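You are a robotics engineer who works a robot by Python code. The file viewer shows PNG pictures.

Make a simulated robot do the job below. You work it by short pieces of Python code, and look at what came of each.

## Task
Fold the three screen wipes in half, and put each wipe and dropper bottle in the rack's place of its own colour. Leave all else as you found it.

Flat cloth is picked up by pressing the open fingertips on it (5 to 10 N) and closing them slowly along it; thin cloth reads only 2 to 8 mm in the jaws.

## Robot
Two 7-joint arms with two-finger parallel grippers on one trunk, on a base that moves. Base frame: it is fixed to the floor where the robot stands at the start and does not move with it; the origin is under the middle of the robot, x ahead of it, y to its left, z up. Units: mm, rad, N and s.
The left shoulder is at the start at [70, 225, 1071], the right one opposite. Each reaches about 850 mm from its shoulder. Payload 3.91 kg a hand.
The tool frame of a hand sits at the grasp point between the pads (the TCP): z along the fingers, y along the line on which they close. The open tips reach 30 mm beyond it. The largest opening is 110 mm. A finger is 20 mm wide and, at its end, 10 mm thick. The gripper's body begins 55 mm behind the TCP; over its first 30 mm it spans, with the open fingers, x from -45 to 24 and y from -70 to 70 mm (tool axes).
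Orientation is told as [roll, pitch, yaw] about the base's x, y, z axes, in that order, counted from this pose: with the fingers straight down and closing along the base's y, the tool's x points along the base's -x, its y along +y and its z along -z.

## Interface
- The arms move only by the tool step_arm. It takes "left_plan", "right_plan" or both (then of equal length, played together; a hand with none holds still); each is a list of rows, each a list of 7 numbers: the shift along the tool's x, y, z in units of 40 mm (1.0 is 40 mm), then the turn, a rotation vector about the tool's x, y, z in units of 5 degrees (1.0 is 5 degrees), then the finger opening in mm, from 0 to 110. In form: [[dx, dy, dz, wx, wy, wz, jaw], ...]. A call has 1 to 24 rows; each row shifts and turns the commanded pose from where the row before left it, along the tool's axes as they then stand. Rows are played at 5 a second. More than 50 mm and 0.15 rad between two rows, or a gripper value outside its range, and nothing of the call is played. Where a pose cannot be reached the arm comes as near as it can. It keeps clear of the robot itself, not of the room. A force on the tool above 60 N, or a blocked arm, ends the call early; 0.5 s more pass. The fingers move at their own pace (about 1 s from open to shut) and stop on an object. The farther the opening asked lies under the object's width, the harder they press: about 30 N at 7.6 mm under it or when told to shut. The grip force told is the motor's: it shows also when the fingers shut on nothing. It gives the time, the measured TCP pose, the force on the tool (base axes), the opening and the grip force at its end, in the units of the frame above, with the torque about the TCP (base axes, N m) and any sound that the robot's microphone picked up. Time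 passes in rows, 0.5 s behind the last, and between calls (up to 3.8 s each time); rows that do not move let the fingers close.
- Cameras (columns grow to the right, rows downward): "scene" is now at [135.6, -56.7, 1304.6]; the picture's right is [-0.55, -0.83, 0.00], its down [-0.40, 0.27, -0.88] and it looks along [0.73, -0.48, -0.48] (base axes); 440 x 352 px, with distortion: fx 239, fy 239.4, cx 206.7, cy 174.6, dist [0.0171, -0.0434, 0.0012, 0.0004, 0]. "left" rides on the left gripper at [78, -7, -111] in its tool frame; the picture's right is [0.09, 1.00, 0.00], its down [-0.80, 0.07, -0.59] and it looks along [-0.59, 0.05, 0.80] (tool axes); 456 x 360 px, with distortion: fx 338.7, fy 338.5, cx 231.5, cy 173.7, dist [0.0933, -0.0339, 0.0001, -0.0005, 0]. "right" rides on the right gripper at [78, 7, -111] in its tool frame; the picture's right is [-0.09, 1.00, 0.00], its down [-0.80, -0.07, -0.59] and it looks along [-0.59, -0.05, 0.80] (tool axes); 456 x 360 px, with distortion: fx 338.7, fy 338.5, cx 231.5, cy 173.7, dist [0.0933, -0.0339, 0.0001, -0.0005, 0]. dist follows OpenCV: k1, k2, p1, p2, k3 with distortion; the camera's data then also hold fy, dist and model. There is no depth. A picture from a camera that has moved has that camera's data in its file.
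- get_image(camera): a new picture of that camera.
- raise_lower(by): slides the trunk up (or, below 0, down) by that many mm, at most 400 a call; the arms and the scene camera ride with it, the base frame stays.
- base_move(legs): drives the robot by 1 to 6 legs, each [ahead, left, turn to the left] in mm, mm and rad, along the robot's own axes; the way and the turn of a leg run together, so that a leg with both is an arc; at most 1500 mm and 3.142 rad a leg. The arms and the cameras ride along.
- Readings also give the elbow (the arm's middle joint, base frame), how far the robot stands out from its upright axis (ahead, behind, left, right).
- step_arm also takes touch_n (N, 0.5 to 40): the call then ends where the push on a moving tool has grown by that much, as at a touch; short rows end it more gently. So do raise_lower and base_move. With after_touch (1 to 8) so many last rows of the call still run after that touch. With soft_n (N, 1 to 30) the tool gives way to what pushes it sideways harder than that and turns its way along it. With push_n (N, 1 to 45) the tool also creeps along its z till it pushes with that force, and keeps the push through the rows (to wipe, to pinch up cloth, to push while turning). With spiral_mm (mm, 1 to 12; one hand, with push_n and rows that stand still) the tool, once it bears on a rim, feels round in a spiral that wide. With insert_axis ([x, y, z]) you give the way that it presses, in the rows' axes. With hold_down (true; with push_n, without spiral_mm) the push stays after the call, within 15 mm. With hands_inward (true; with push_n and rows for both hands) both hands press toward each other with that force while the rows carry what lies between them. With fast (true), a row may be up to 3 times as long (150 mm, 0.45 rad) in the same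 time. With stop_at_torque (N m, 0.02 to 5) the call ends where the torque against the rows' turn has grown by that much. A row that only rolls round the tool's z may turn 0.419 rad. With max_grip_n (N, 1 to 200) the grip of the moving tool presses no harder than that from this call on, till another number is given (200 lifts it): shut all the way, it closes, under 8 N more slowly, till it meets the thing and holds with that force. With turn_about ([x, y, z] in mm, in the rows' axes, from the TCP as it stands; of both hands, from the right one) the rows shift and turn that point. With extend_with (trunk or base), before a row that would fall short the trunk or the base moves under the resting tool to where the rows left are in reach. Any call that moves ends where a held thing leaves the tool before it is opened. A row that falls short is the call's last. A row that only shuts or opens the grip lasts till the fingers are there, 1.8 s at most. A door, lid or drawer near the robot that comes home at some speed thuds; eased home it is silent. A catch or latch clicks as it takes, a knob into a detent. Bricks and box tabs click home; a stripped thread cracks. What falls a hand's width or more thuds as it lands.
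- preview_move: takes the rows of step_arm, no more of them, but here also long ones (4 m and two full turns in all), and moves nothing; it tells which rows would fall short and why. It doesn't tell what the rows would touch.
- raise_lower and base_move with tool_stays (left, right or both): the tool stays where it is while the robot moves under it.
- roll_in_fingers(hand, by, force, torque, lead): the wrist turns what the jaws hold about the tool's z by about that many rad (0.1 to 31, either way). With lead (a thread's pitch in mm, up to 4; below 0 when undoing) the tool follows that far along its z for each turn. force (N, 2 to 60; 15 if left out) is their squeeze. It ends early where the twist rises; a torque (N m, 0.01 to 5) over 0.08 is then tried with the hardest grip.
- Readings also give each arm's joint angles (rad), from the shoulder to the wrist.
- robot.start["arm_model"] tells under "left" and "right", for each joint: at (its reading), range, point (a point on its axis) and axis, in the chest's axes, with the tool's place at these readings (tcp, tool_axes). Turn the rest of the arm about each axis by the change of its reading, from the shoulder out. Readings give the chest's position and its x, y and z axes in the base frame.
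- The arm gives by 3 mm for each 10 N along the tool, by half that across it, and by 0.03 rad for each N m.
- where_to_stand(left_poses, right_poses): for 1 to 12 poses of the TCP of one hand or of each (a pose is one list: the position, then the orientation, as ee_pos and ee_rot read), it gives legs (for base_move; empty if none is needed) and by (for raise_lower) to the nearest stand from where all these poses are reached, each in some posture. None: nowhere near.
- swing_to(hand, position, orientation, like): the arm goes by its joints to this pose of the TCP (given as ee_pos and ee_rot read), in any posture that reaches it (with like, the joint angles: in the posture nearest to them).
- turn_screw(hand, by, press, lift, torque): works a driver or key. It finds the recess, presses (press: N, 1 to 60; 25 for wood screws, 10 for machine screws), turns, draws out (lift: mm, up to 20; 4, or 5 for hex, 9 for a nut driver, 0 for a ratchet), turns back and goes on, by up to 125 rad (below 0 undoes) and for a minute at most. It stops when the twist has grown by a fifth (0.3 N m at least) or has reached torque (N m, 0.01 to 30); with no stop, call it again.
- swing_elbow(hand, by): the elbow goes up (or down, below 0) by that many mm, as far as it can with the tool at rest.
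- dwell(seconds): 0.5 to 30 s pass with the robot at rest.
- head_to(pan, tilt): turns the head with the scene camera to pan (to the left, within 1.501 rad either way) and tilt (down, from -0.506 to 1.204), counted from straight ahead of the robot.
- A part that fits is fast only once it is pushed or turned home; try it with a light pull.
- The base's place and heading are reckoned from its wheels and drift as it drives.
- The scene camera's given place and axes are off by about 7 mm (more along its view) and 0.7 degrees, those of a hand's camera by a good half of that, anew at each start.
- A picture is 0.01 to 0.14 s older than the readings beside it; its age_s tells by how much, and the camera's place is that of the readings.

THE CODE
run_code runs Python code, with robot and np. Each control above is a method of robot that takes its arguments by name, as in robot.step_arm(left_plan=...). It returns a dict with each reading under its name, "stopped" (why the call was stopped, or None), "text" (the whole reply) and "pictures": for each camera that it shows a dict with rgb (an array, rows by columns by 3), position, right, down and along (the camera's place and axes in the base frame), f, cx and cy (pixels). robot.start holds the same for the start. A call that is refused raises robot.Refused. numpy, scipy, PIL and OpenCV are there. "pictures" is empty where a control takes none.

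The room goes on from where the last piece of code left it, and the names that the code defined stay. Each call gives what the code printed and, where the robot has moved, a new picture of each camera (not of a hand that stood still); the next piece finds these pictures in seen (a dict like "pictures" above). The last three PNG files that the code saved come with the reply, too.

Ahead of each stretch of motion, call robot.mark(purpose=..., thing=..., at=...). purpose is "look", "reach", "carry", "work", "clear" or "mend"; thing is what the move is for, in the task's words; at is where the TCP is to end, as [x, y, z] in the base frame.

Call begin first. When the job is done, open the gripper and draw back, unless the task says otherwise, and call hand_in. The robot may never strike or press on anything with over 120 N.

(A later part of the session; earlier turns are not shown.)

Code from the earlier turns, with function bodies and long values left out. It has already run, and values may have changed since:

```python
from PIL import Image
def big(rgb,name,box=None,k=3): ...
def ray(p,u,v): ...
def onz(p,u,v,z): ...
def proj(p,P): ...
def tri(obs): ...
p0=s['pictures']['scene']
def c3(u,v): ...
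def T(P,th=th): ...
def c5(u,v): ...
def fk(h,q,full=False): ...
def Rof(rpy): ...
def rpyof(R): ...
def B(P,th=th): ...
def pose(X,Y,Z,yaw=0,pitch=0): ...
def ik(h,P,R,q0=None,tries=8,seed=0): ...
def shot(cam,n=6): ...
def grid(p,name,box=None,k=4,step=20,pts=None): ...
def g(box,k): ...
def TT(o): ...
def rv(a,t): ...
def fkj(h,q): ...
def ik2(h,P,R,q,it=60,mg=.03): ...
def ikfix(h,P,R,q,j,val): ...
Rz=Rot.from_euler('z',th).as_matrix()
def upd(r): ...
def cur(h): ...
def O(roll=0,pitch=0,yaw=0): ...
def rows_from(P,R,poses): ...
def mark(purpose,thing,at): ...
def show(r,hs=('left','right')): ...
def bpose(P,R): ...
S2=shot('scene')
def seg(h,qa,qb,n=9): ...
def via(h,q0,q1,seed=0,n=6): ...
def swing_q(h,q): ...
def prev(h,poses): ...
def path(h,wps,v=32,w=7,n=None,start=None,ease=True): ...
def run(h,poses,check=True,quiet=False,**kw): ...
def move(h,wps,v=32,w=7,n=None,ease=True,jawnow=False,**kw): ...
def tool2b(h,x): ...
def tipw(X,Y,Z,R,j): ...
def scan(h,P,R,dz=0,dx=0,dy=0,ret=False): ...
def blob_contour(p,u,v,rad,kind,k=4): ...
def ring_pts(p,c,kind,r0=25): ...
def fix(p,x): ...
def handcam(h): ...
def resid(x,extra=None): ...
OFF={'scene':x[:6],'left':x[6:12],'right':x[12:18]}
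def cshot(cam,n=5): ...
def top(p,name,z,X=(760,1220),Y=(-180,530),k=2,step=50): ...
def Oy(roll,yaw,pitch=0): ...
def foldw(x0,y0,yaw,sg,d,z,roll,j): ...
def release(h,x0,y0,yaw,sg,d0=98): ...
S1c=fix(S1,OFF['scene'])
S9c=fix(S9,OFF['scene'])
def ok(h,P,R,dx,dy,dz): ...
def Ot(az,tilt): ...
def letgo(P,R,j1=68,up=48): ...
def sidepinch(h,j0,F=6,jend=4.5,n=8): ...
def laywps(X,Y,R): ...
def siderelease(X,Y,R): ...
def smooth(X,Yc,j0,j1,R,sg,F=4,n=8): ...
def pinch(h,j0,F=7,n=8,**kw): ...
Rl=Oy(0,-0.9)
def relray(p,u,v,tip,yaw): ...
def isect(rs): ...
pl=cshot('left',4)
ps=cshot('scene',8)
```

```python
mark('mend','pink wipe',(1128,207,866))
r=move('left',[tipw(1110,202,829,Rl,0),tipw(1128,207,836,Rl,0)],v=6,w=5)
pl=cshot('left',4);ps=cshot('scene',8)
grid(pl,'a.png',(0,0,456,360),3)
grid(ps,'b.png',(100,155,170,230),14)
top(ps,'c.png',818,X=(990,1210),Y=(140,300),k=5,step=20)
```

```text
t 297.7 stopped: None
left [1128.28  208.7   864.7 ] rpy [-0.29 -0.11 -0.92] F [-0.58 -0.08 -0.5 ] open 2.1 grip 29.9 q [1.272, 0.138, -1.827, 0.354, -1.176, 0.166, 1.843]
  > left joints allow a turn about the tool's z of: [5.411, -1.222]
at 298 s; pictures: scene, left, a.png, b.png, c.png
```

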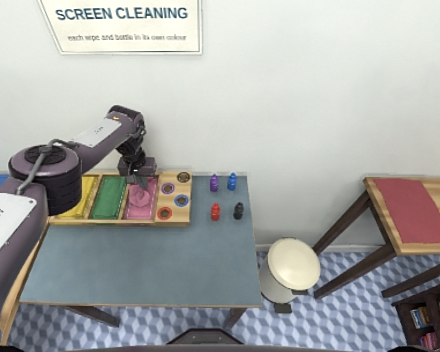

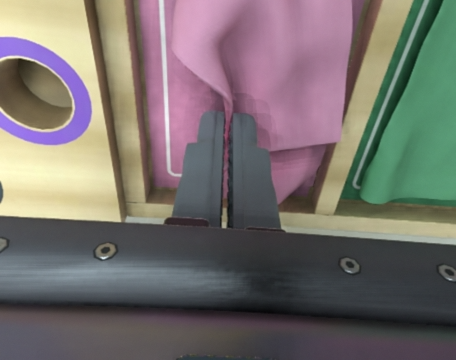

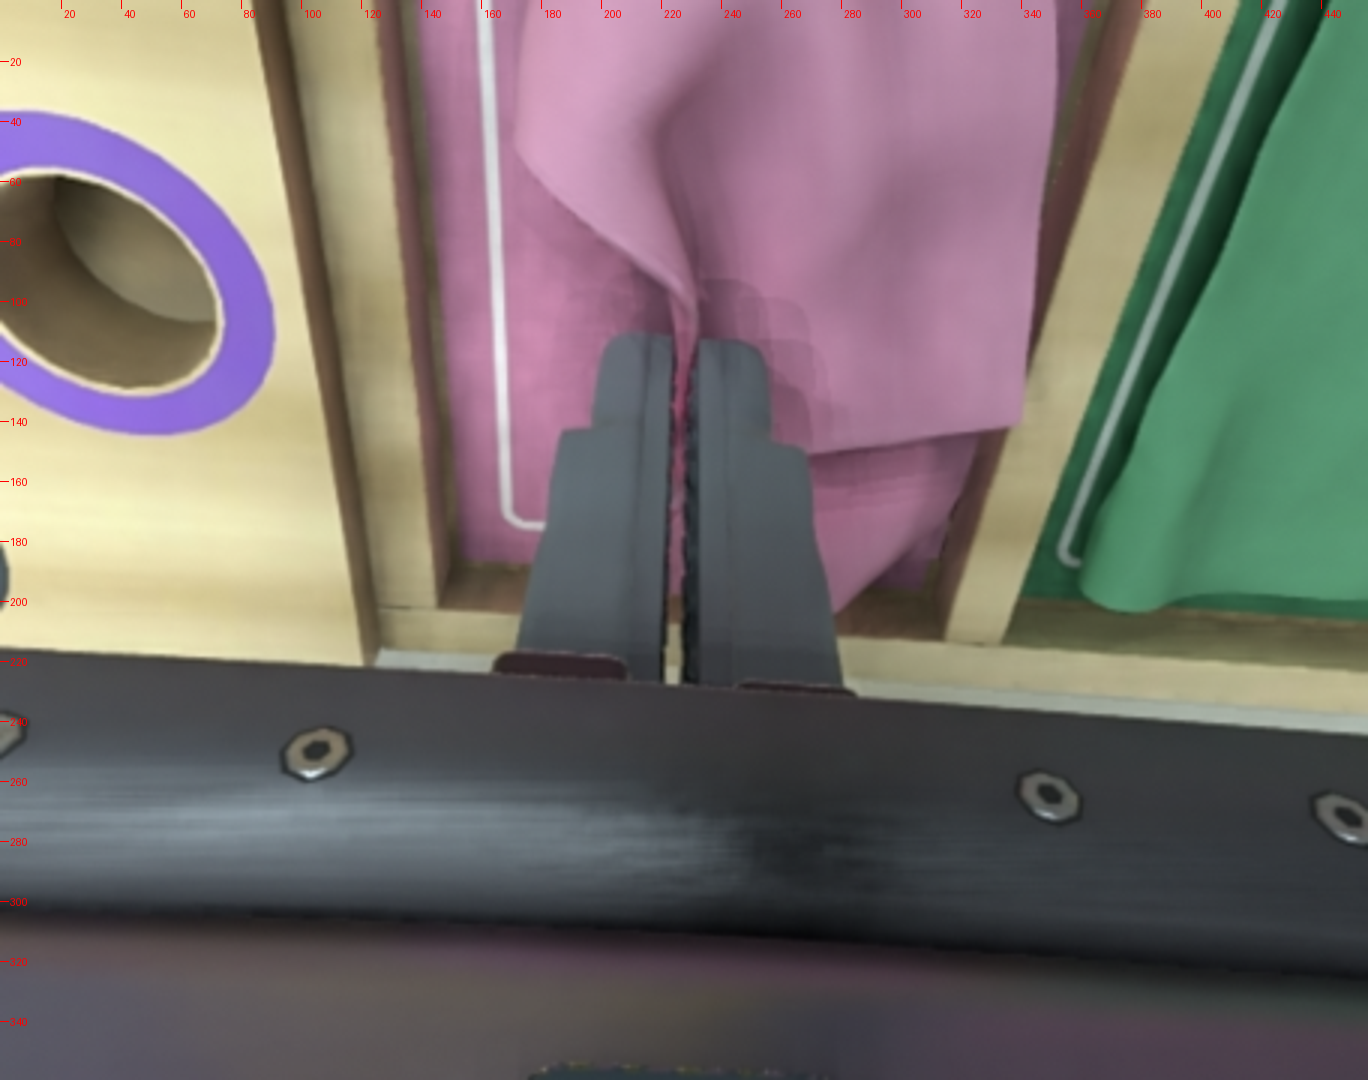

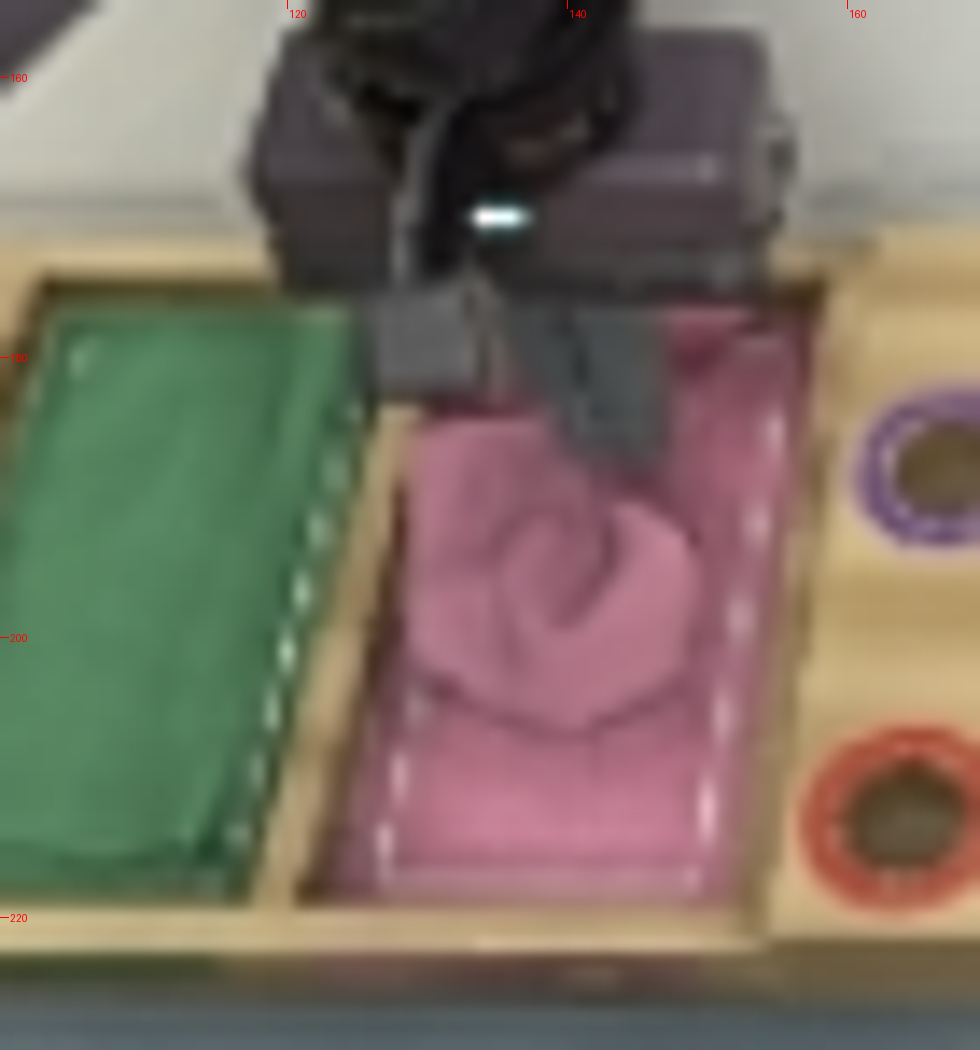

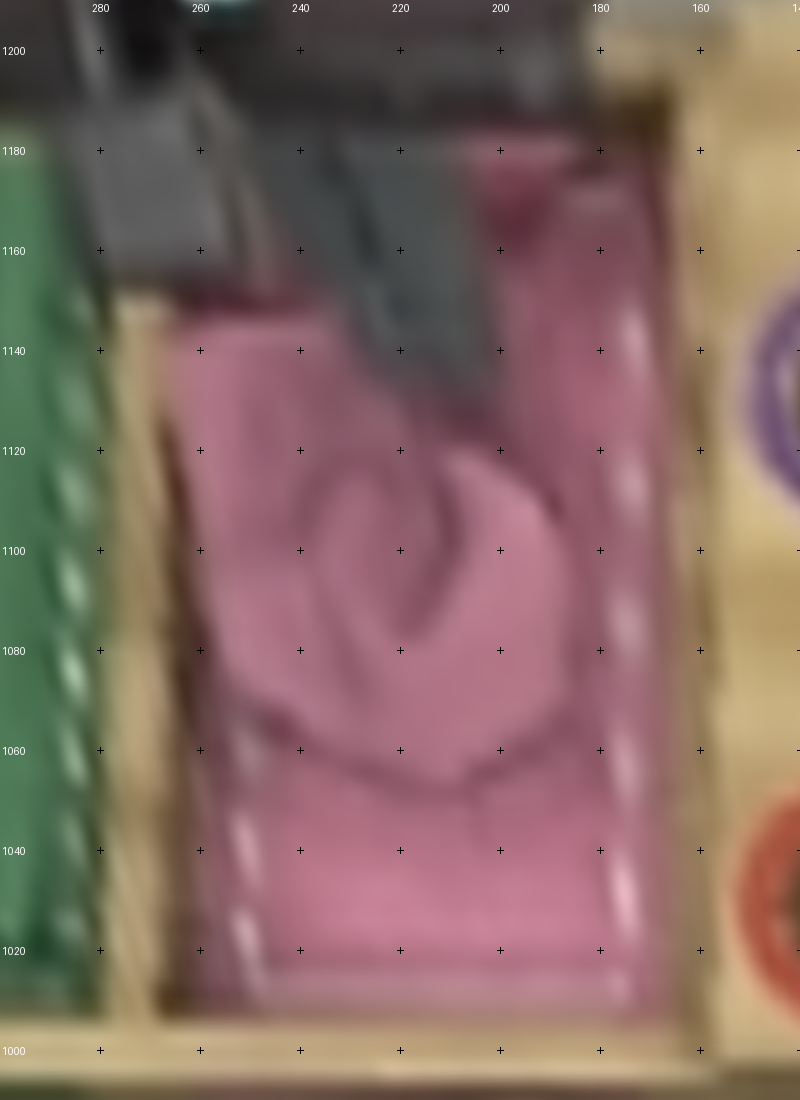

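```python
S2c=fix(S2,OFF['scene'])
for nm,p_ in [('S1c',S1c),('S9c',S9c),('ps',ps)]:
    print(nm,T(p_['position']).round(0),(Rz.T@p_['along']).round(2))
ims=[Image.fromarray(p_['rgb']).resize((880,704),Image.BICUBIC) for p_ in (S1c,S9c,ps)]
W=Image.new('RGB',(1760,1408));W.paste(ims[0],(0,0));W.paste(ims[1],(880,0));W.paste(ims[2],(0,704));W.paste(Image.fromarray(p0['rgb']).resize((880,704),Image.BICUBIC),(880,704));W.save('a.png')
grid(ps,'b.png',(230,150,400,300),7)
print(r['text'])
```

```text
S1c [ 635.  183. 1276.] [ 0.61 -0.01 -0.79]
S9c [ 634.  186. 1606.] [ 0.62 -0.01 -0.79]
ps [ 636.   -9. 1532.] [ 0.61 -0.01 -0.79]
clock: 297.7
left_ee_pos: [1006.9, -550.2, 864.7]
left_ee_rot: [-0.005, -0.002, -0.699]
left_contact_force: [-0.5, 0.3, -0.5]
left_ft_torque: [0.04, -0.01, 0.04]
left_opening: 2.1
left_grasp_force: 29.9
left_joint angles: [1.272, 0.138, -1.827, 0.354, -1.176, 0.166, 1.843]
left_elbow: [814.3, -355.1, 1234.7]
right_ee_pos: [339.8, -833.1, 1329.3]
right_ee_rot: [0.004, 0.001, -0.684]
right_contact_force: [0.1, 0.4, 0.3]
right_ft_torque: [-0.01, -0.01, -0.01]
right_opening: 109.9
right_grasp_force: 0.0
right_joint angles: [0.429, 2.564, -0.152, 2.053, -1.463, 0.981, 1.801]
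right_elbow: [123.0, -618.3, 1563.1]
left joints allow a turn about the tool's z of: [5.411, -1.222]
trunk travel left (down, up): [-821.0, 119.0]
robot x, y, heading: [381.1, -322.6, -0.684]
stands out: [673.0, 265.0, 312.0, 494.0]
chest position: [385.9, -326.5, 1327.3]
chest axes: [[0.7751, -0.6318, -0.0036], [0.6318, 0.7751, 0.001], [0.0022, -0.003, 1.0]]
head pan, tilt: [0.0, 0.901]
at 298 s; pictures: a.png, b.png
```

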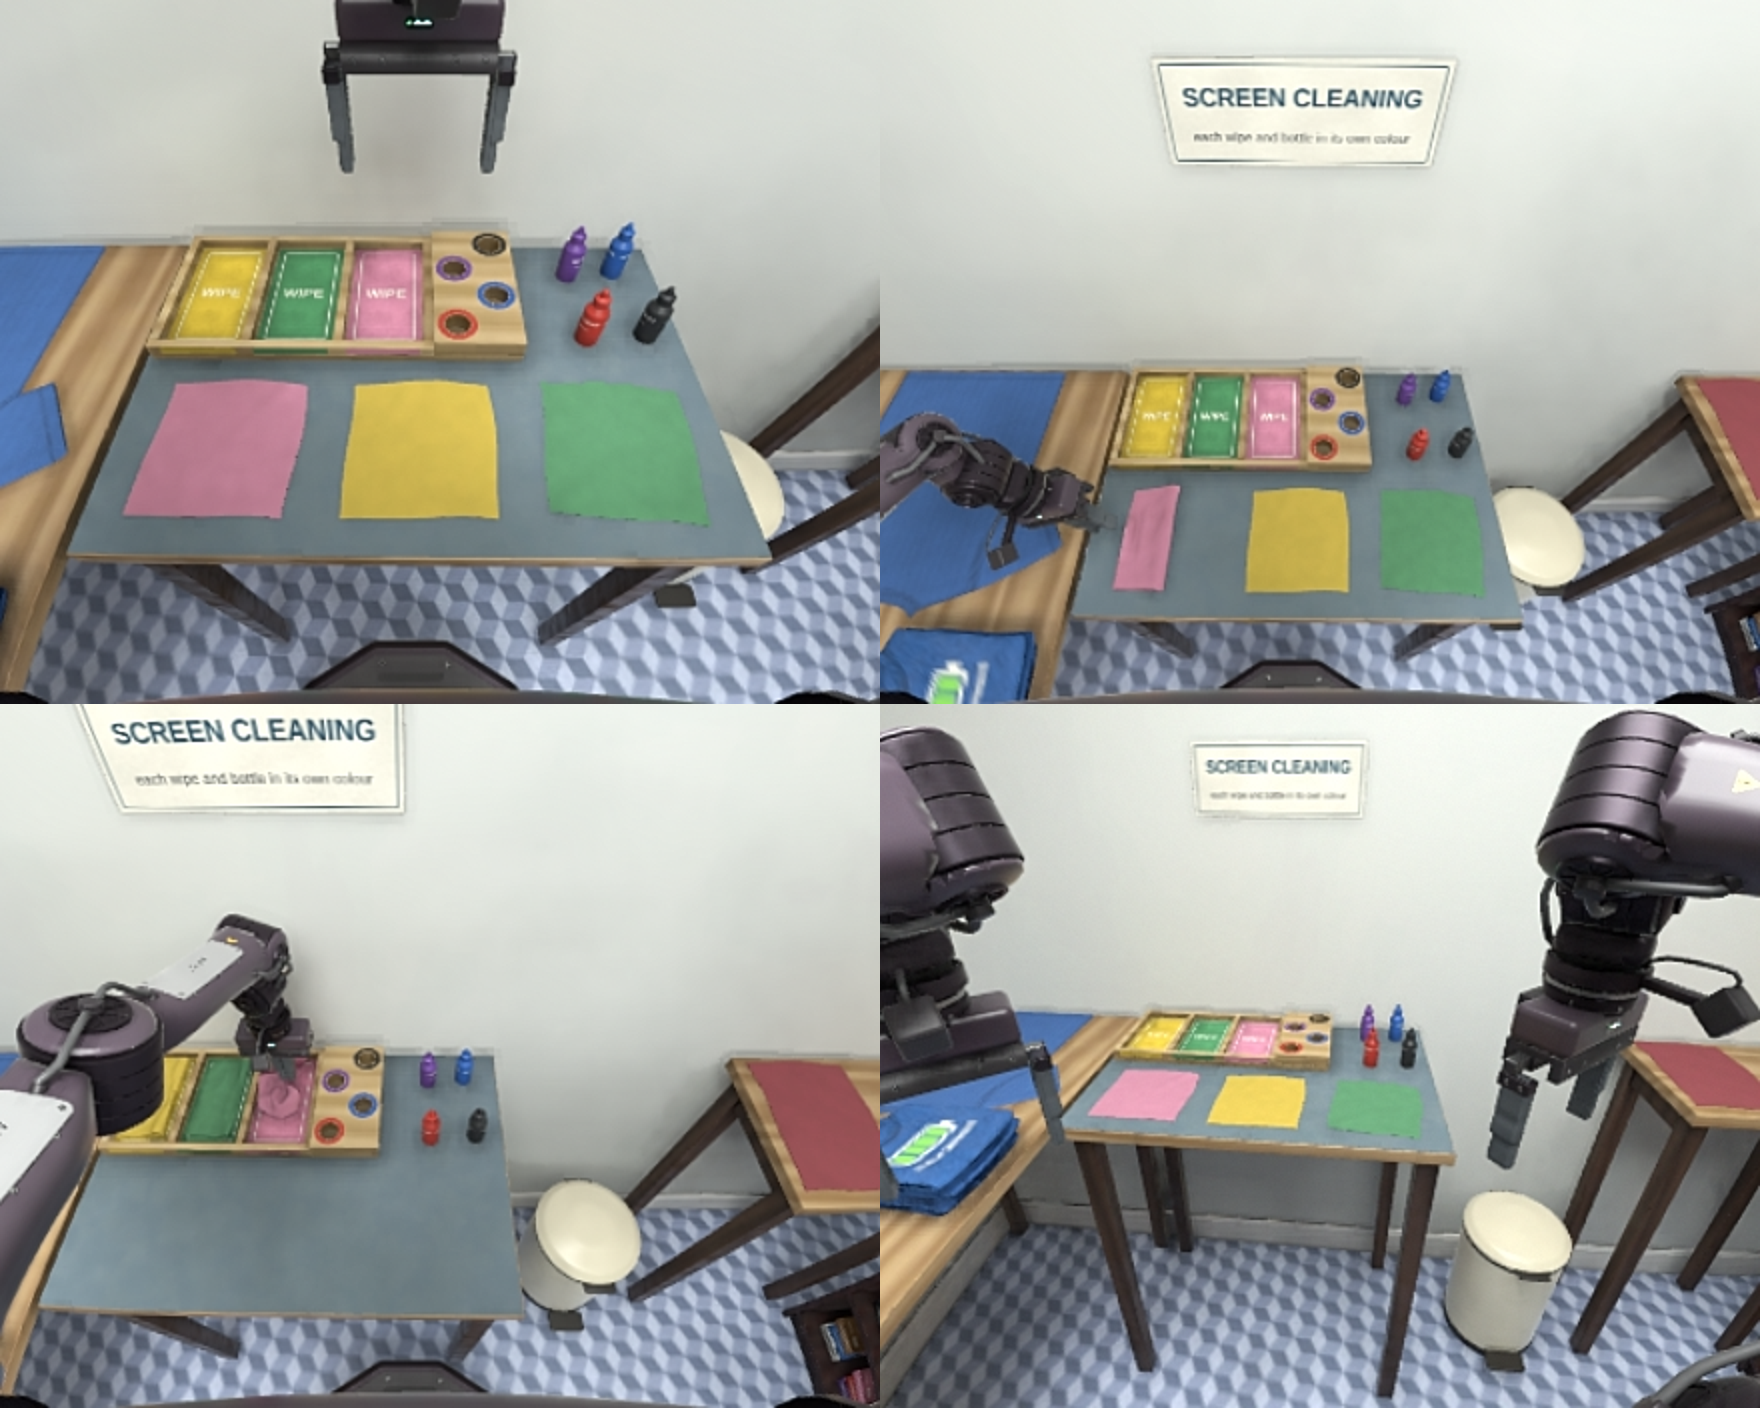

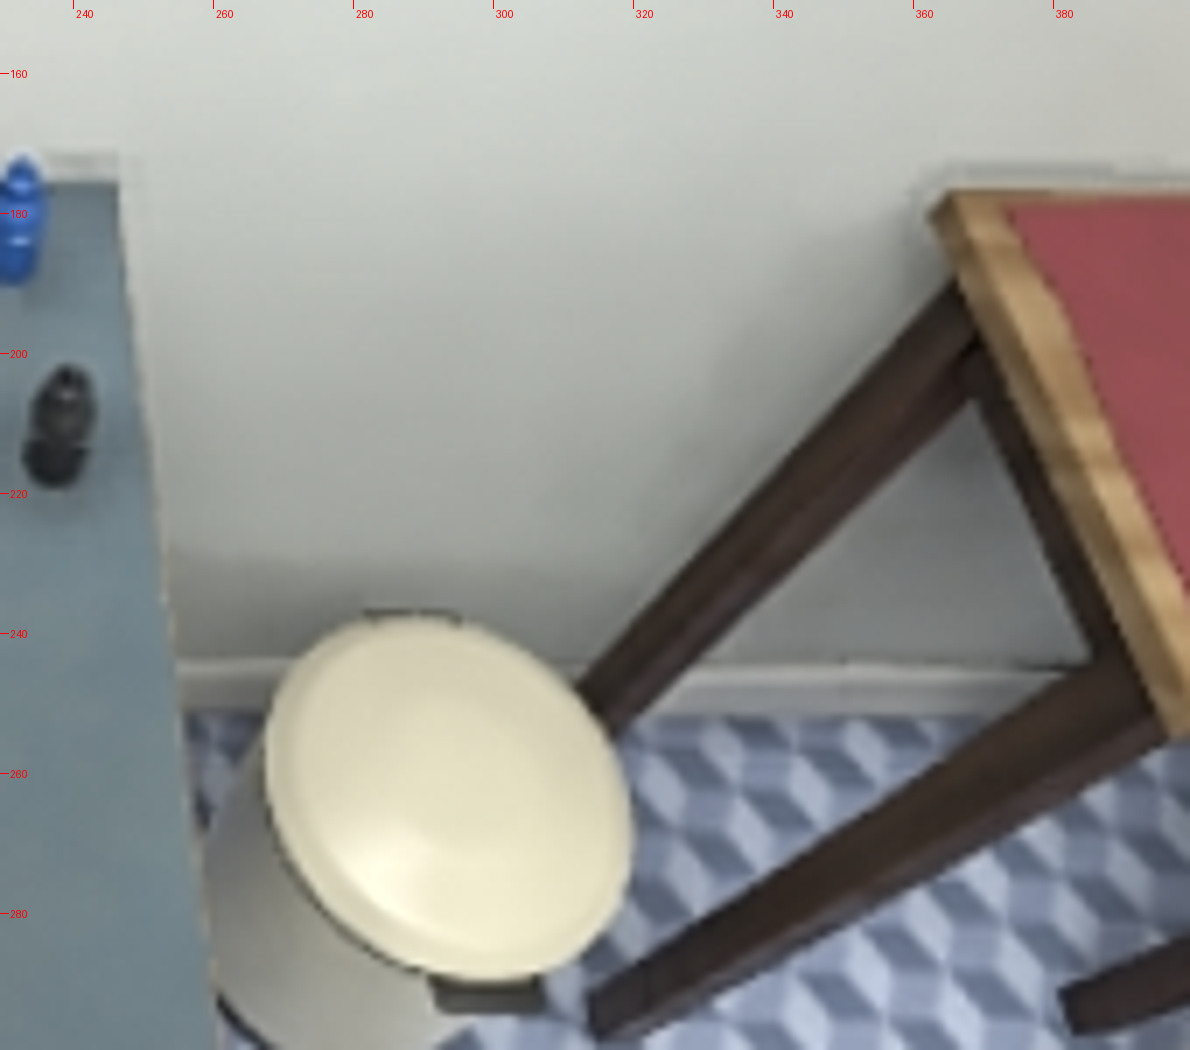

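```python
print(T(onz(ps,258,251,0)),T(onz(ps,345,251.5,0)))
p0c=fix(p0,OFF['scene'])
# sign inner-border bottom corners
A=[(S9c,(1431-880)/2-.25,163/2-.25),(ps,402/2-.25,(810-704)/2-.25),(p0c,(1360-880)/2-.25,(813-704)/2-.25)]
Bq=[(S9c,(1174-880)/2-.25,161/2-.25),(ps,122/2-.25,(809-704)/2-.25),(p0c,(1197-880)/2-.25,(812-704)/2-.25)]
for o in (A,Bq): print(TT(o),TT(o[:2]))
```

```text
[1199.26 -354.62    0.  ] [1193.27 -922.55    0.  ]
(array([1206.74,    2.01, 1265.26]), [1.5, 2.2, 2.9]) (array([1211.12,   -0.12, 1262.97]), [0.9, 0.9])
(array([1216.33,  336.52, 1263.23]), [0.2, 1.6, 1.6]) (array([1220.65,  337.6 , 1260.56]), [0.1, 0.1])
at 298 s; pictures: none, as the robot has not moved
```

```python
mark('mend','pink wipe',(1066,201,848))
r=move('left',[tipw(1098,203,831,Rl,0),tipw(1072,201,825,Rl,0),tipw(1066,201,818,Rl,0)],v=9,w=5)
pl=cshot('left',4);ps=cshot('scene',8)
grid(pl,'a.png',(0,0,456,360),3)
grid(ps,'b.png',(100,165,170,240),14)
top(pl,'c.png',815,X=(990,1210),Y=(140,300),k=5,step=20)
```

```text
t 299.9 stopped: None
left [1063.11  199.12  849.2 ] rpy [-0.23  0.06 -0.92] F [ 0.48 -0.9   1.1 ] open 2.1 grip 29.8 q [1.22, 0.449, -1.689, 0.963, -1.166, -0.105, 2.068]
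  > left joints allow a turn about the tool's z of: [5.585, -1.047]
at 300 s; pictures: scene, left, a.png, b.png, c.png
```

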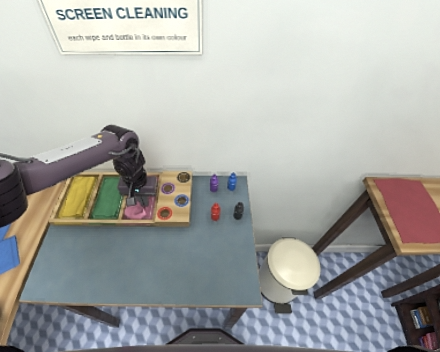

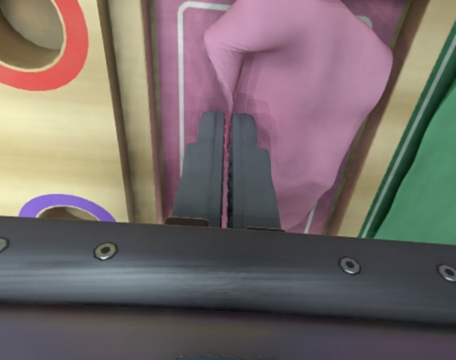

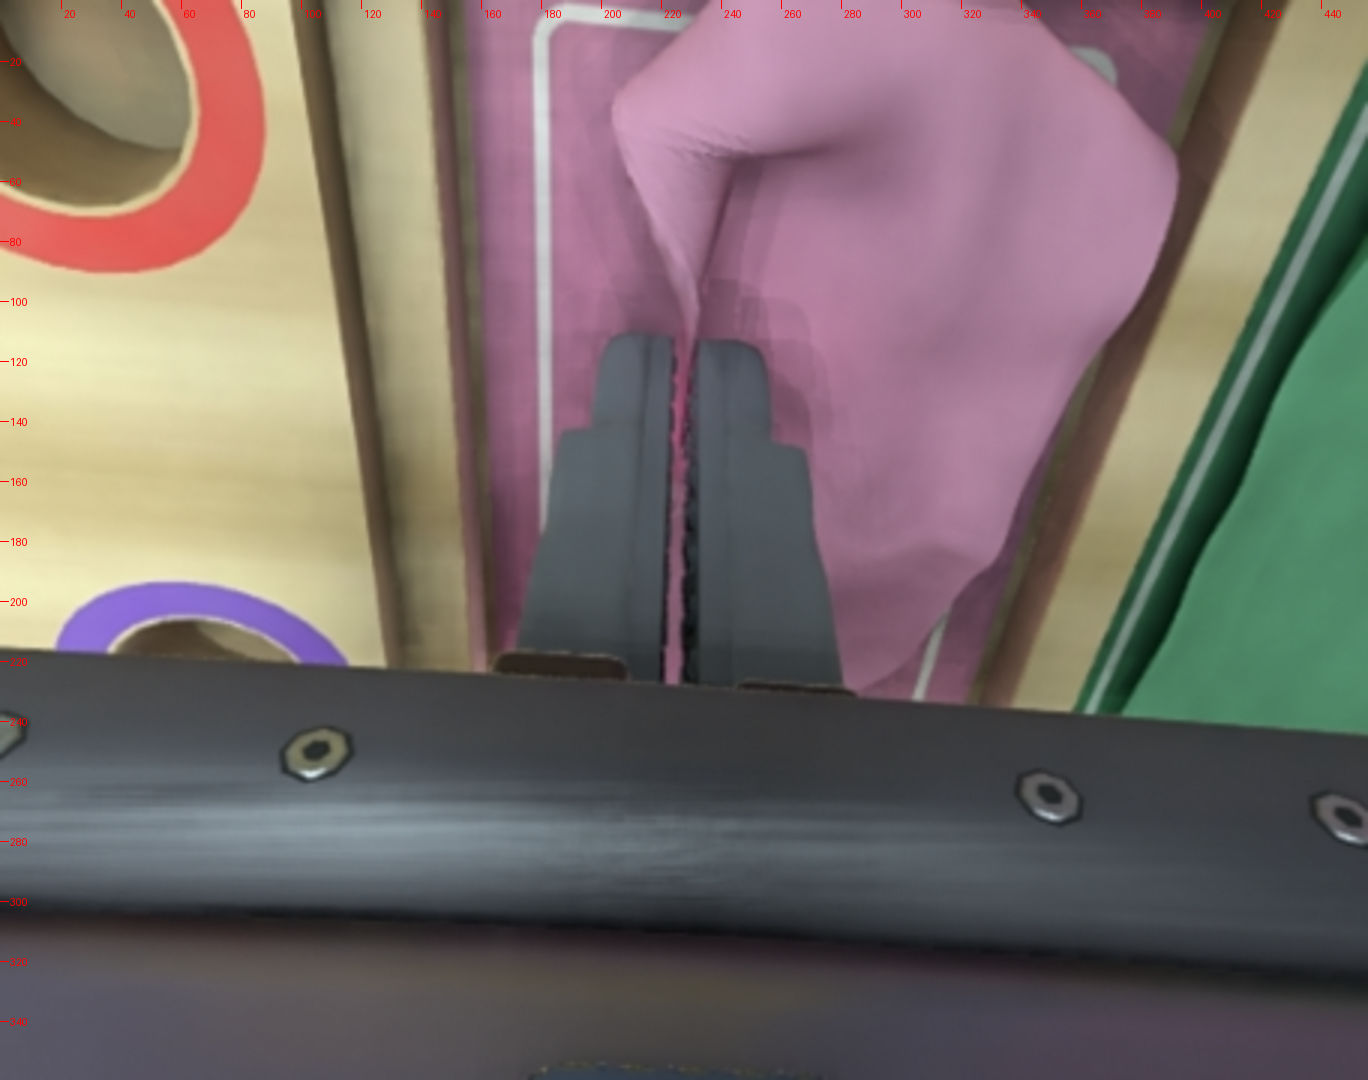

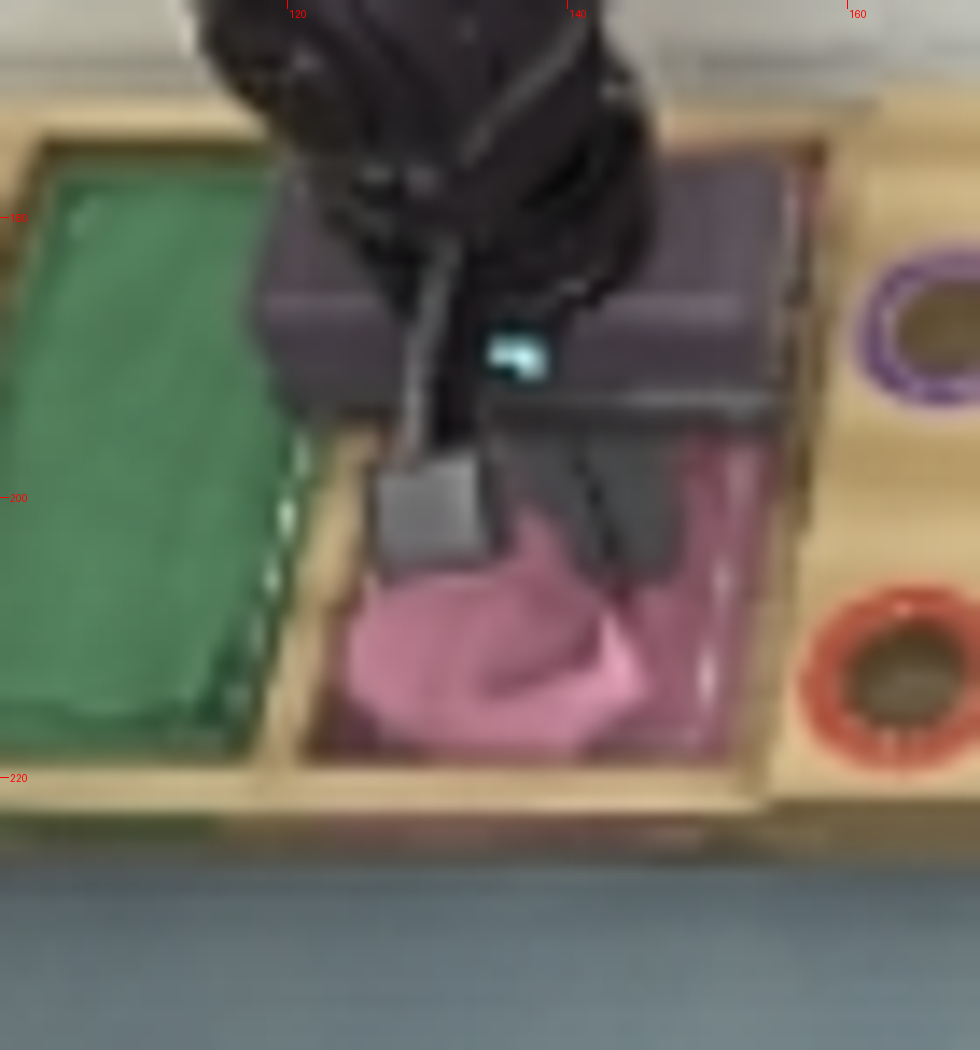

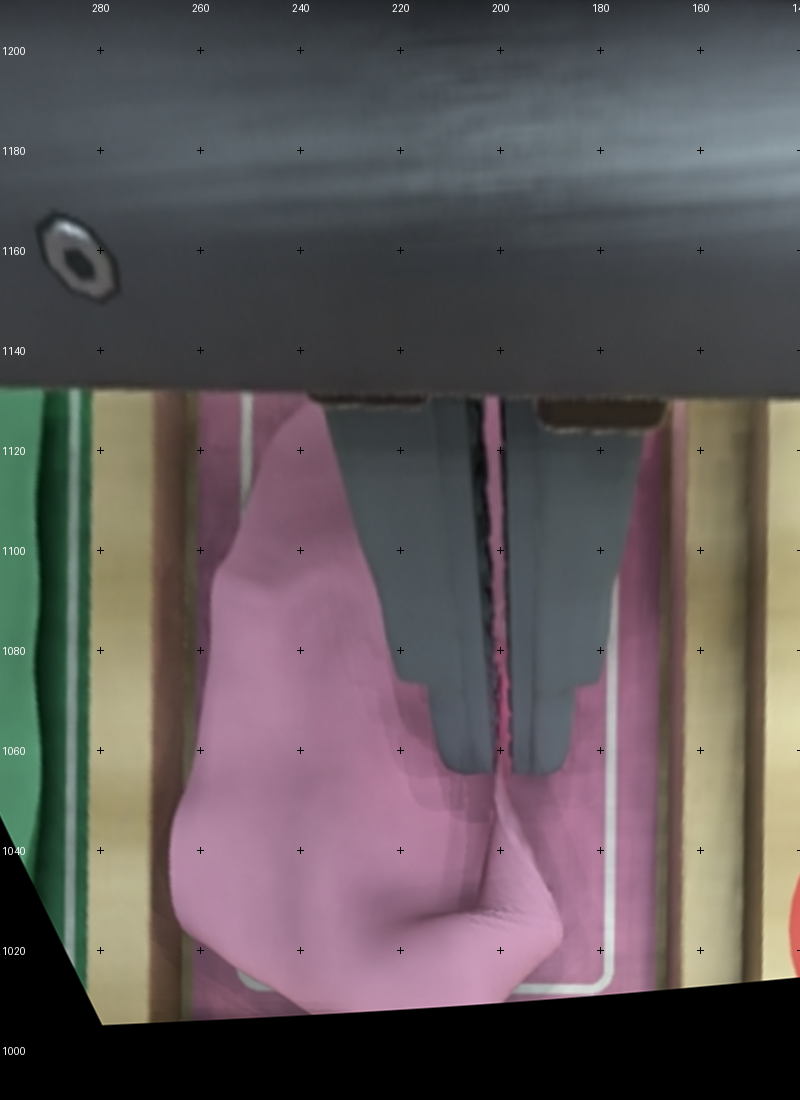

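```python
Re=Oy(-2.5,-90.9)
mark('clear','pink wipe',(1100,222,905))
w1=[tipw(1063,199,817,Rl,0),tipw(1063,198,817,Rl,14),tipw(1063,195,828,Rl,18),tipw(1064,192,848,Rl,20)]
ps1=[w1[0],w1[1],w1[1],w1[2],w1[3]]
ps2=path('left',[tipw(1068,198,868,Oy(0,-18),26),tipw(1100,222,875,Re,34)],v=20,w=8,start=w1[3],ease=False)
r=run('left',ps1+ps2)
pl=cshot('left',4);ps=cshot('scene',8)
grid(pl,'a.png',(0,0,456,360),3)
grid(ps,'b.png',(100,165,170,240),14)
top(pl,'c.png',815,X=(990,1210),Y=(140,300),k=5,step=20)
```

```text
t 303.9 stopped: None
left [1104.8   220.92  905.7 ] rpy [ -2.46   0.46 -90.99] F [-0.27  0.17 -0.3 ] open 34.0 grip 0.0 q [1.457, 0.34, -2.025, 0.824, -1.166, 0.258, 0.539]
  > left joints allow a turn about the tool's z of: [3.84, -2.793]
at 304 s; pictures: scene, left, a.png, b.png, c.png
```

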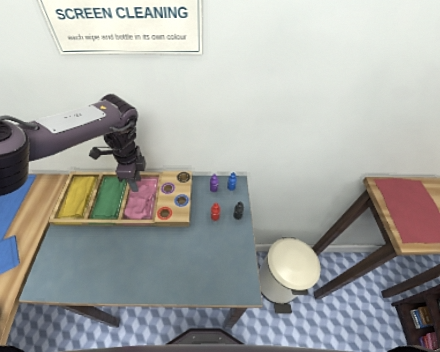

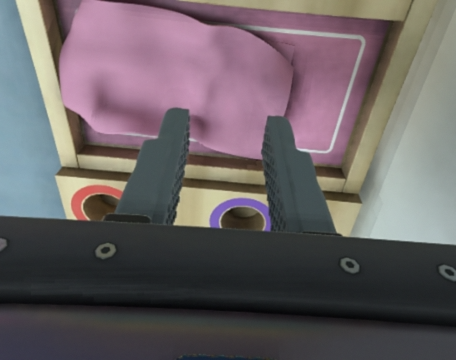

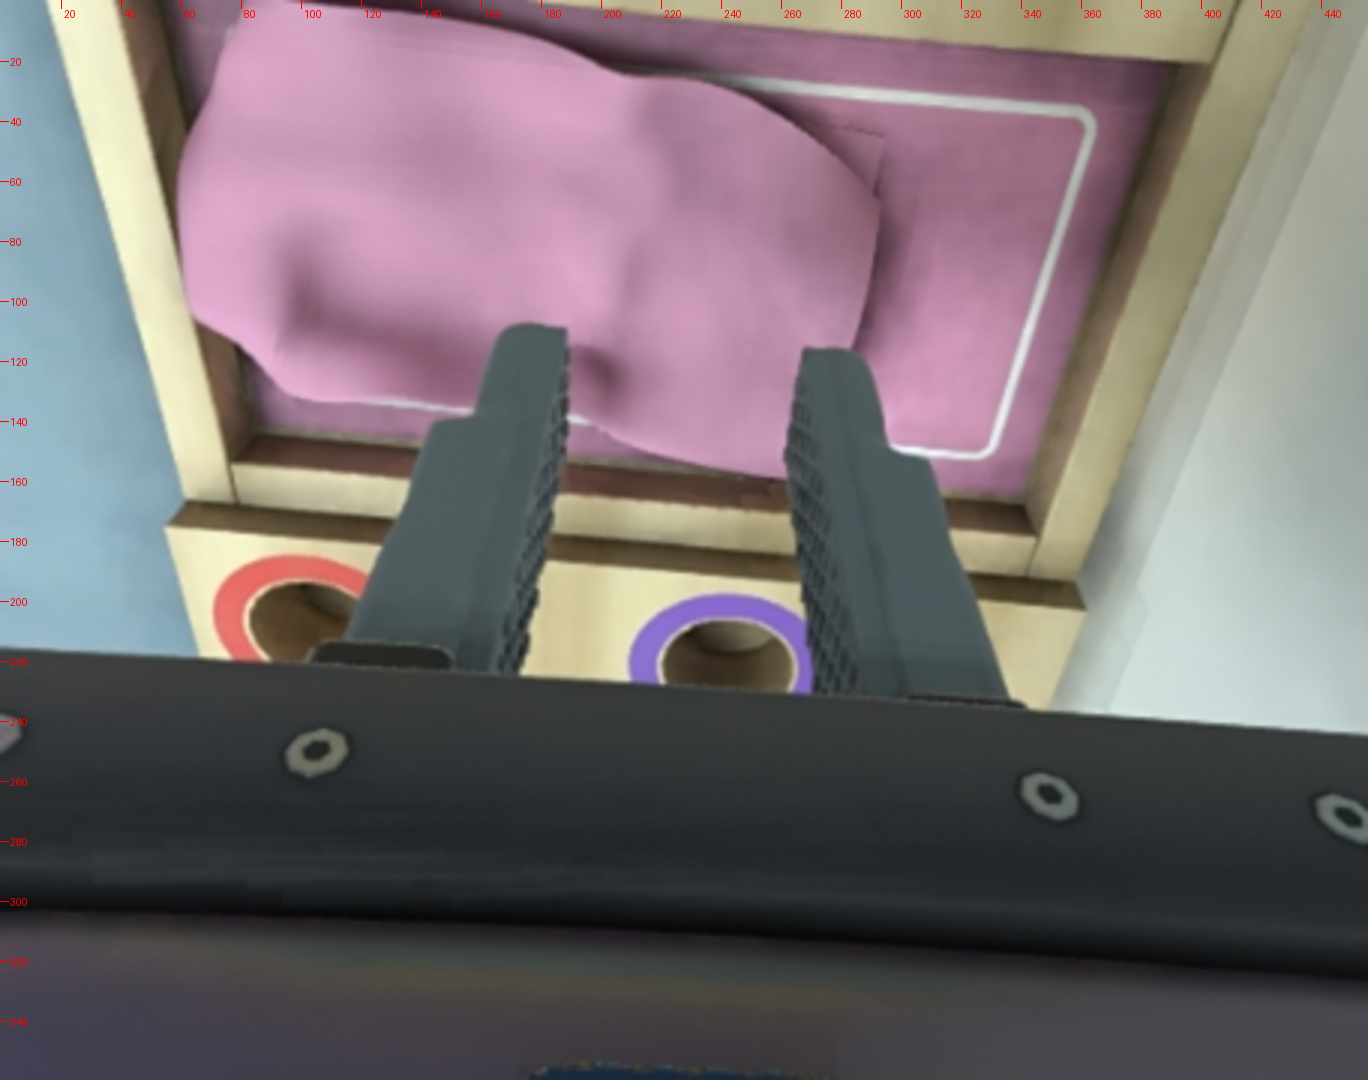

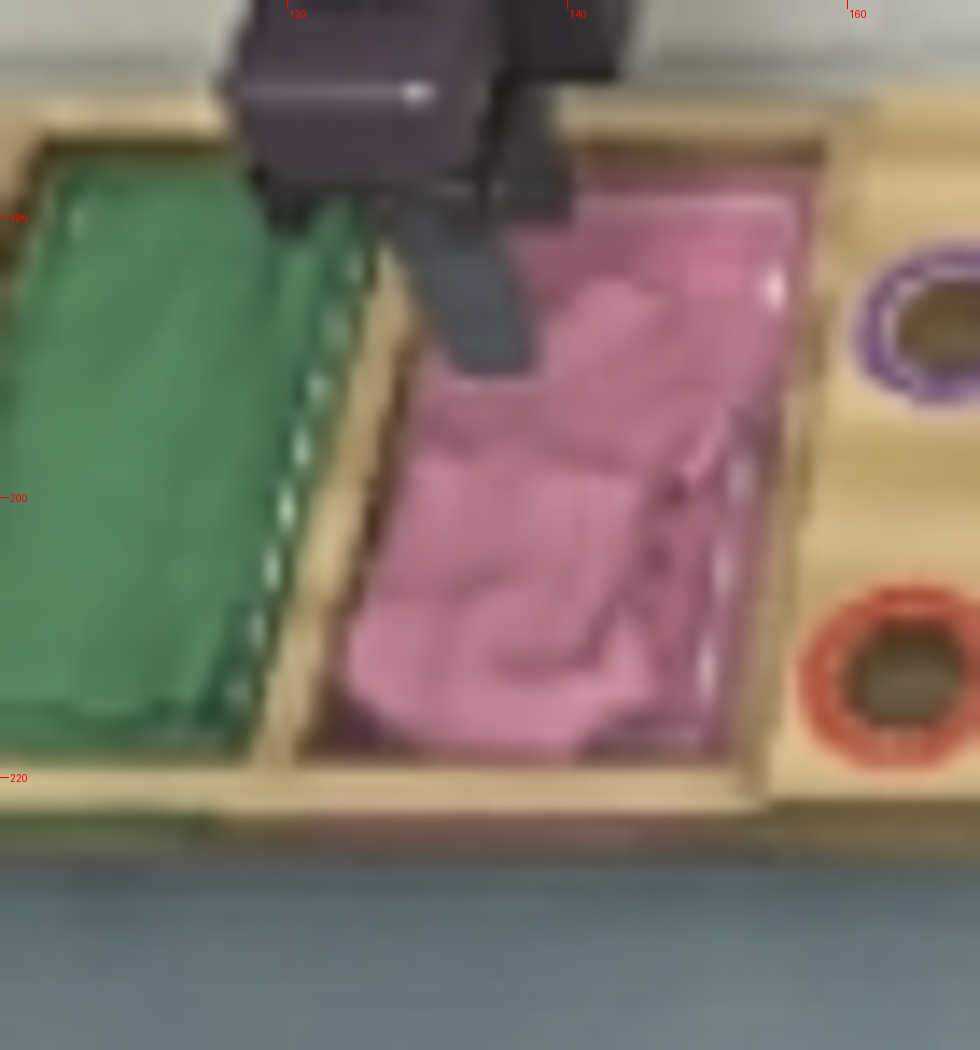

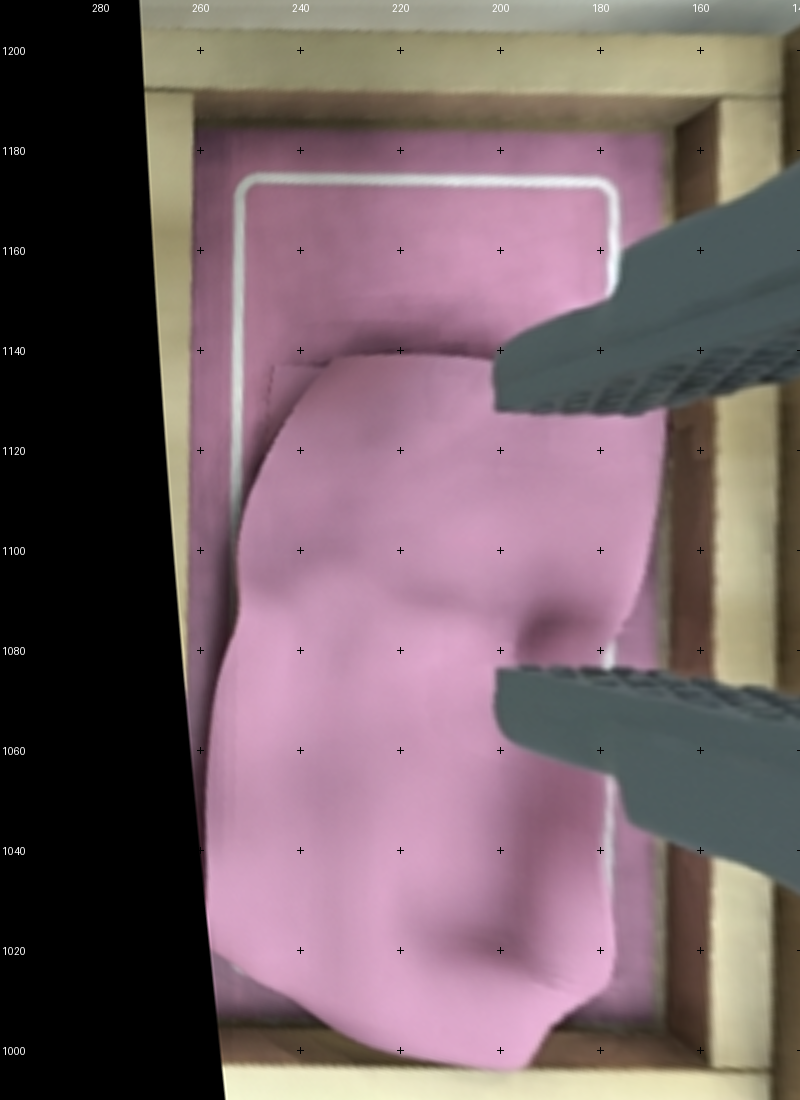

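```python
mark('reach','pink wipe',(1127,206,843))
r=robot.raise_lower(by=-40);show(r,['left'])
print(T(r['chest position']) if 'chest position' in r else [k for k in r])
r=move('left',[tipw(1127,206,825,Re,34)],v=12,w=5)
pl=cshot('left',4)
grid(pl,'a.png',(0,0,456,360),3)
top(pl,'c.png',815,X=(1060,1190),Y=(150,270),k=7,step=10)
P,R=cur('left');print(P+30*R[:,2])
```

```text
t 305.0 stopped: None
left [1103.93  222.15  867.1 ] rpy [ -2.41   0.52 -90.87] F [-0.22 -0.05  0.4 ] open 34.0 grip 0.0 q [1.47, 0.339, -2.056, 0.834, -1.148, 0.279, 0.559]
[ 504.66   -9.28 1284.7 ]
t 307.3 stopped: None
left [1128.59  203.41  854.5 ] rpy [ -2.52  -0.06 -90.76] F [ 0.08 -0.58  0.3 ] open 34.0 grip 0.0 q [1.401, 0.141, -2.136, 0.504, -1.143, 0.431, 0.482]
  > left joints allow a turn about the tool's z of: [3.84, -2.793]
[1127.27  203.39  824.53]
at 307 s; pictures: scene, right, left, a.png, c.png
```

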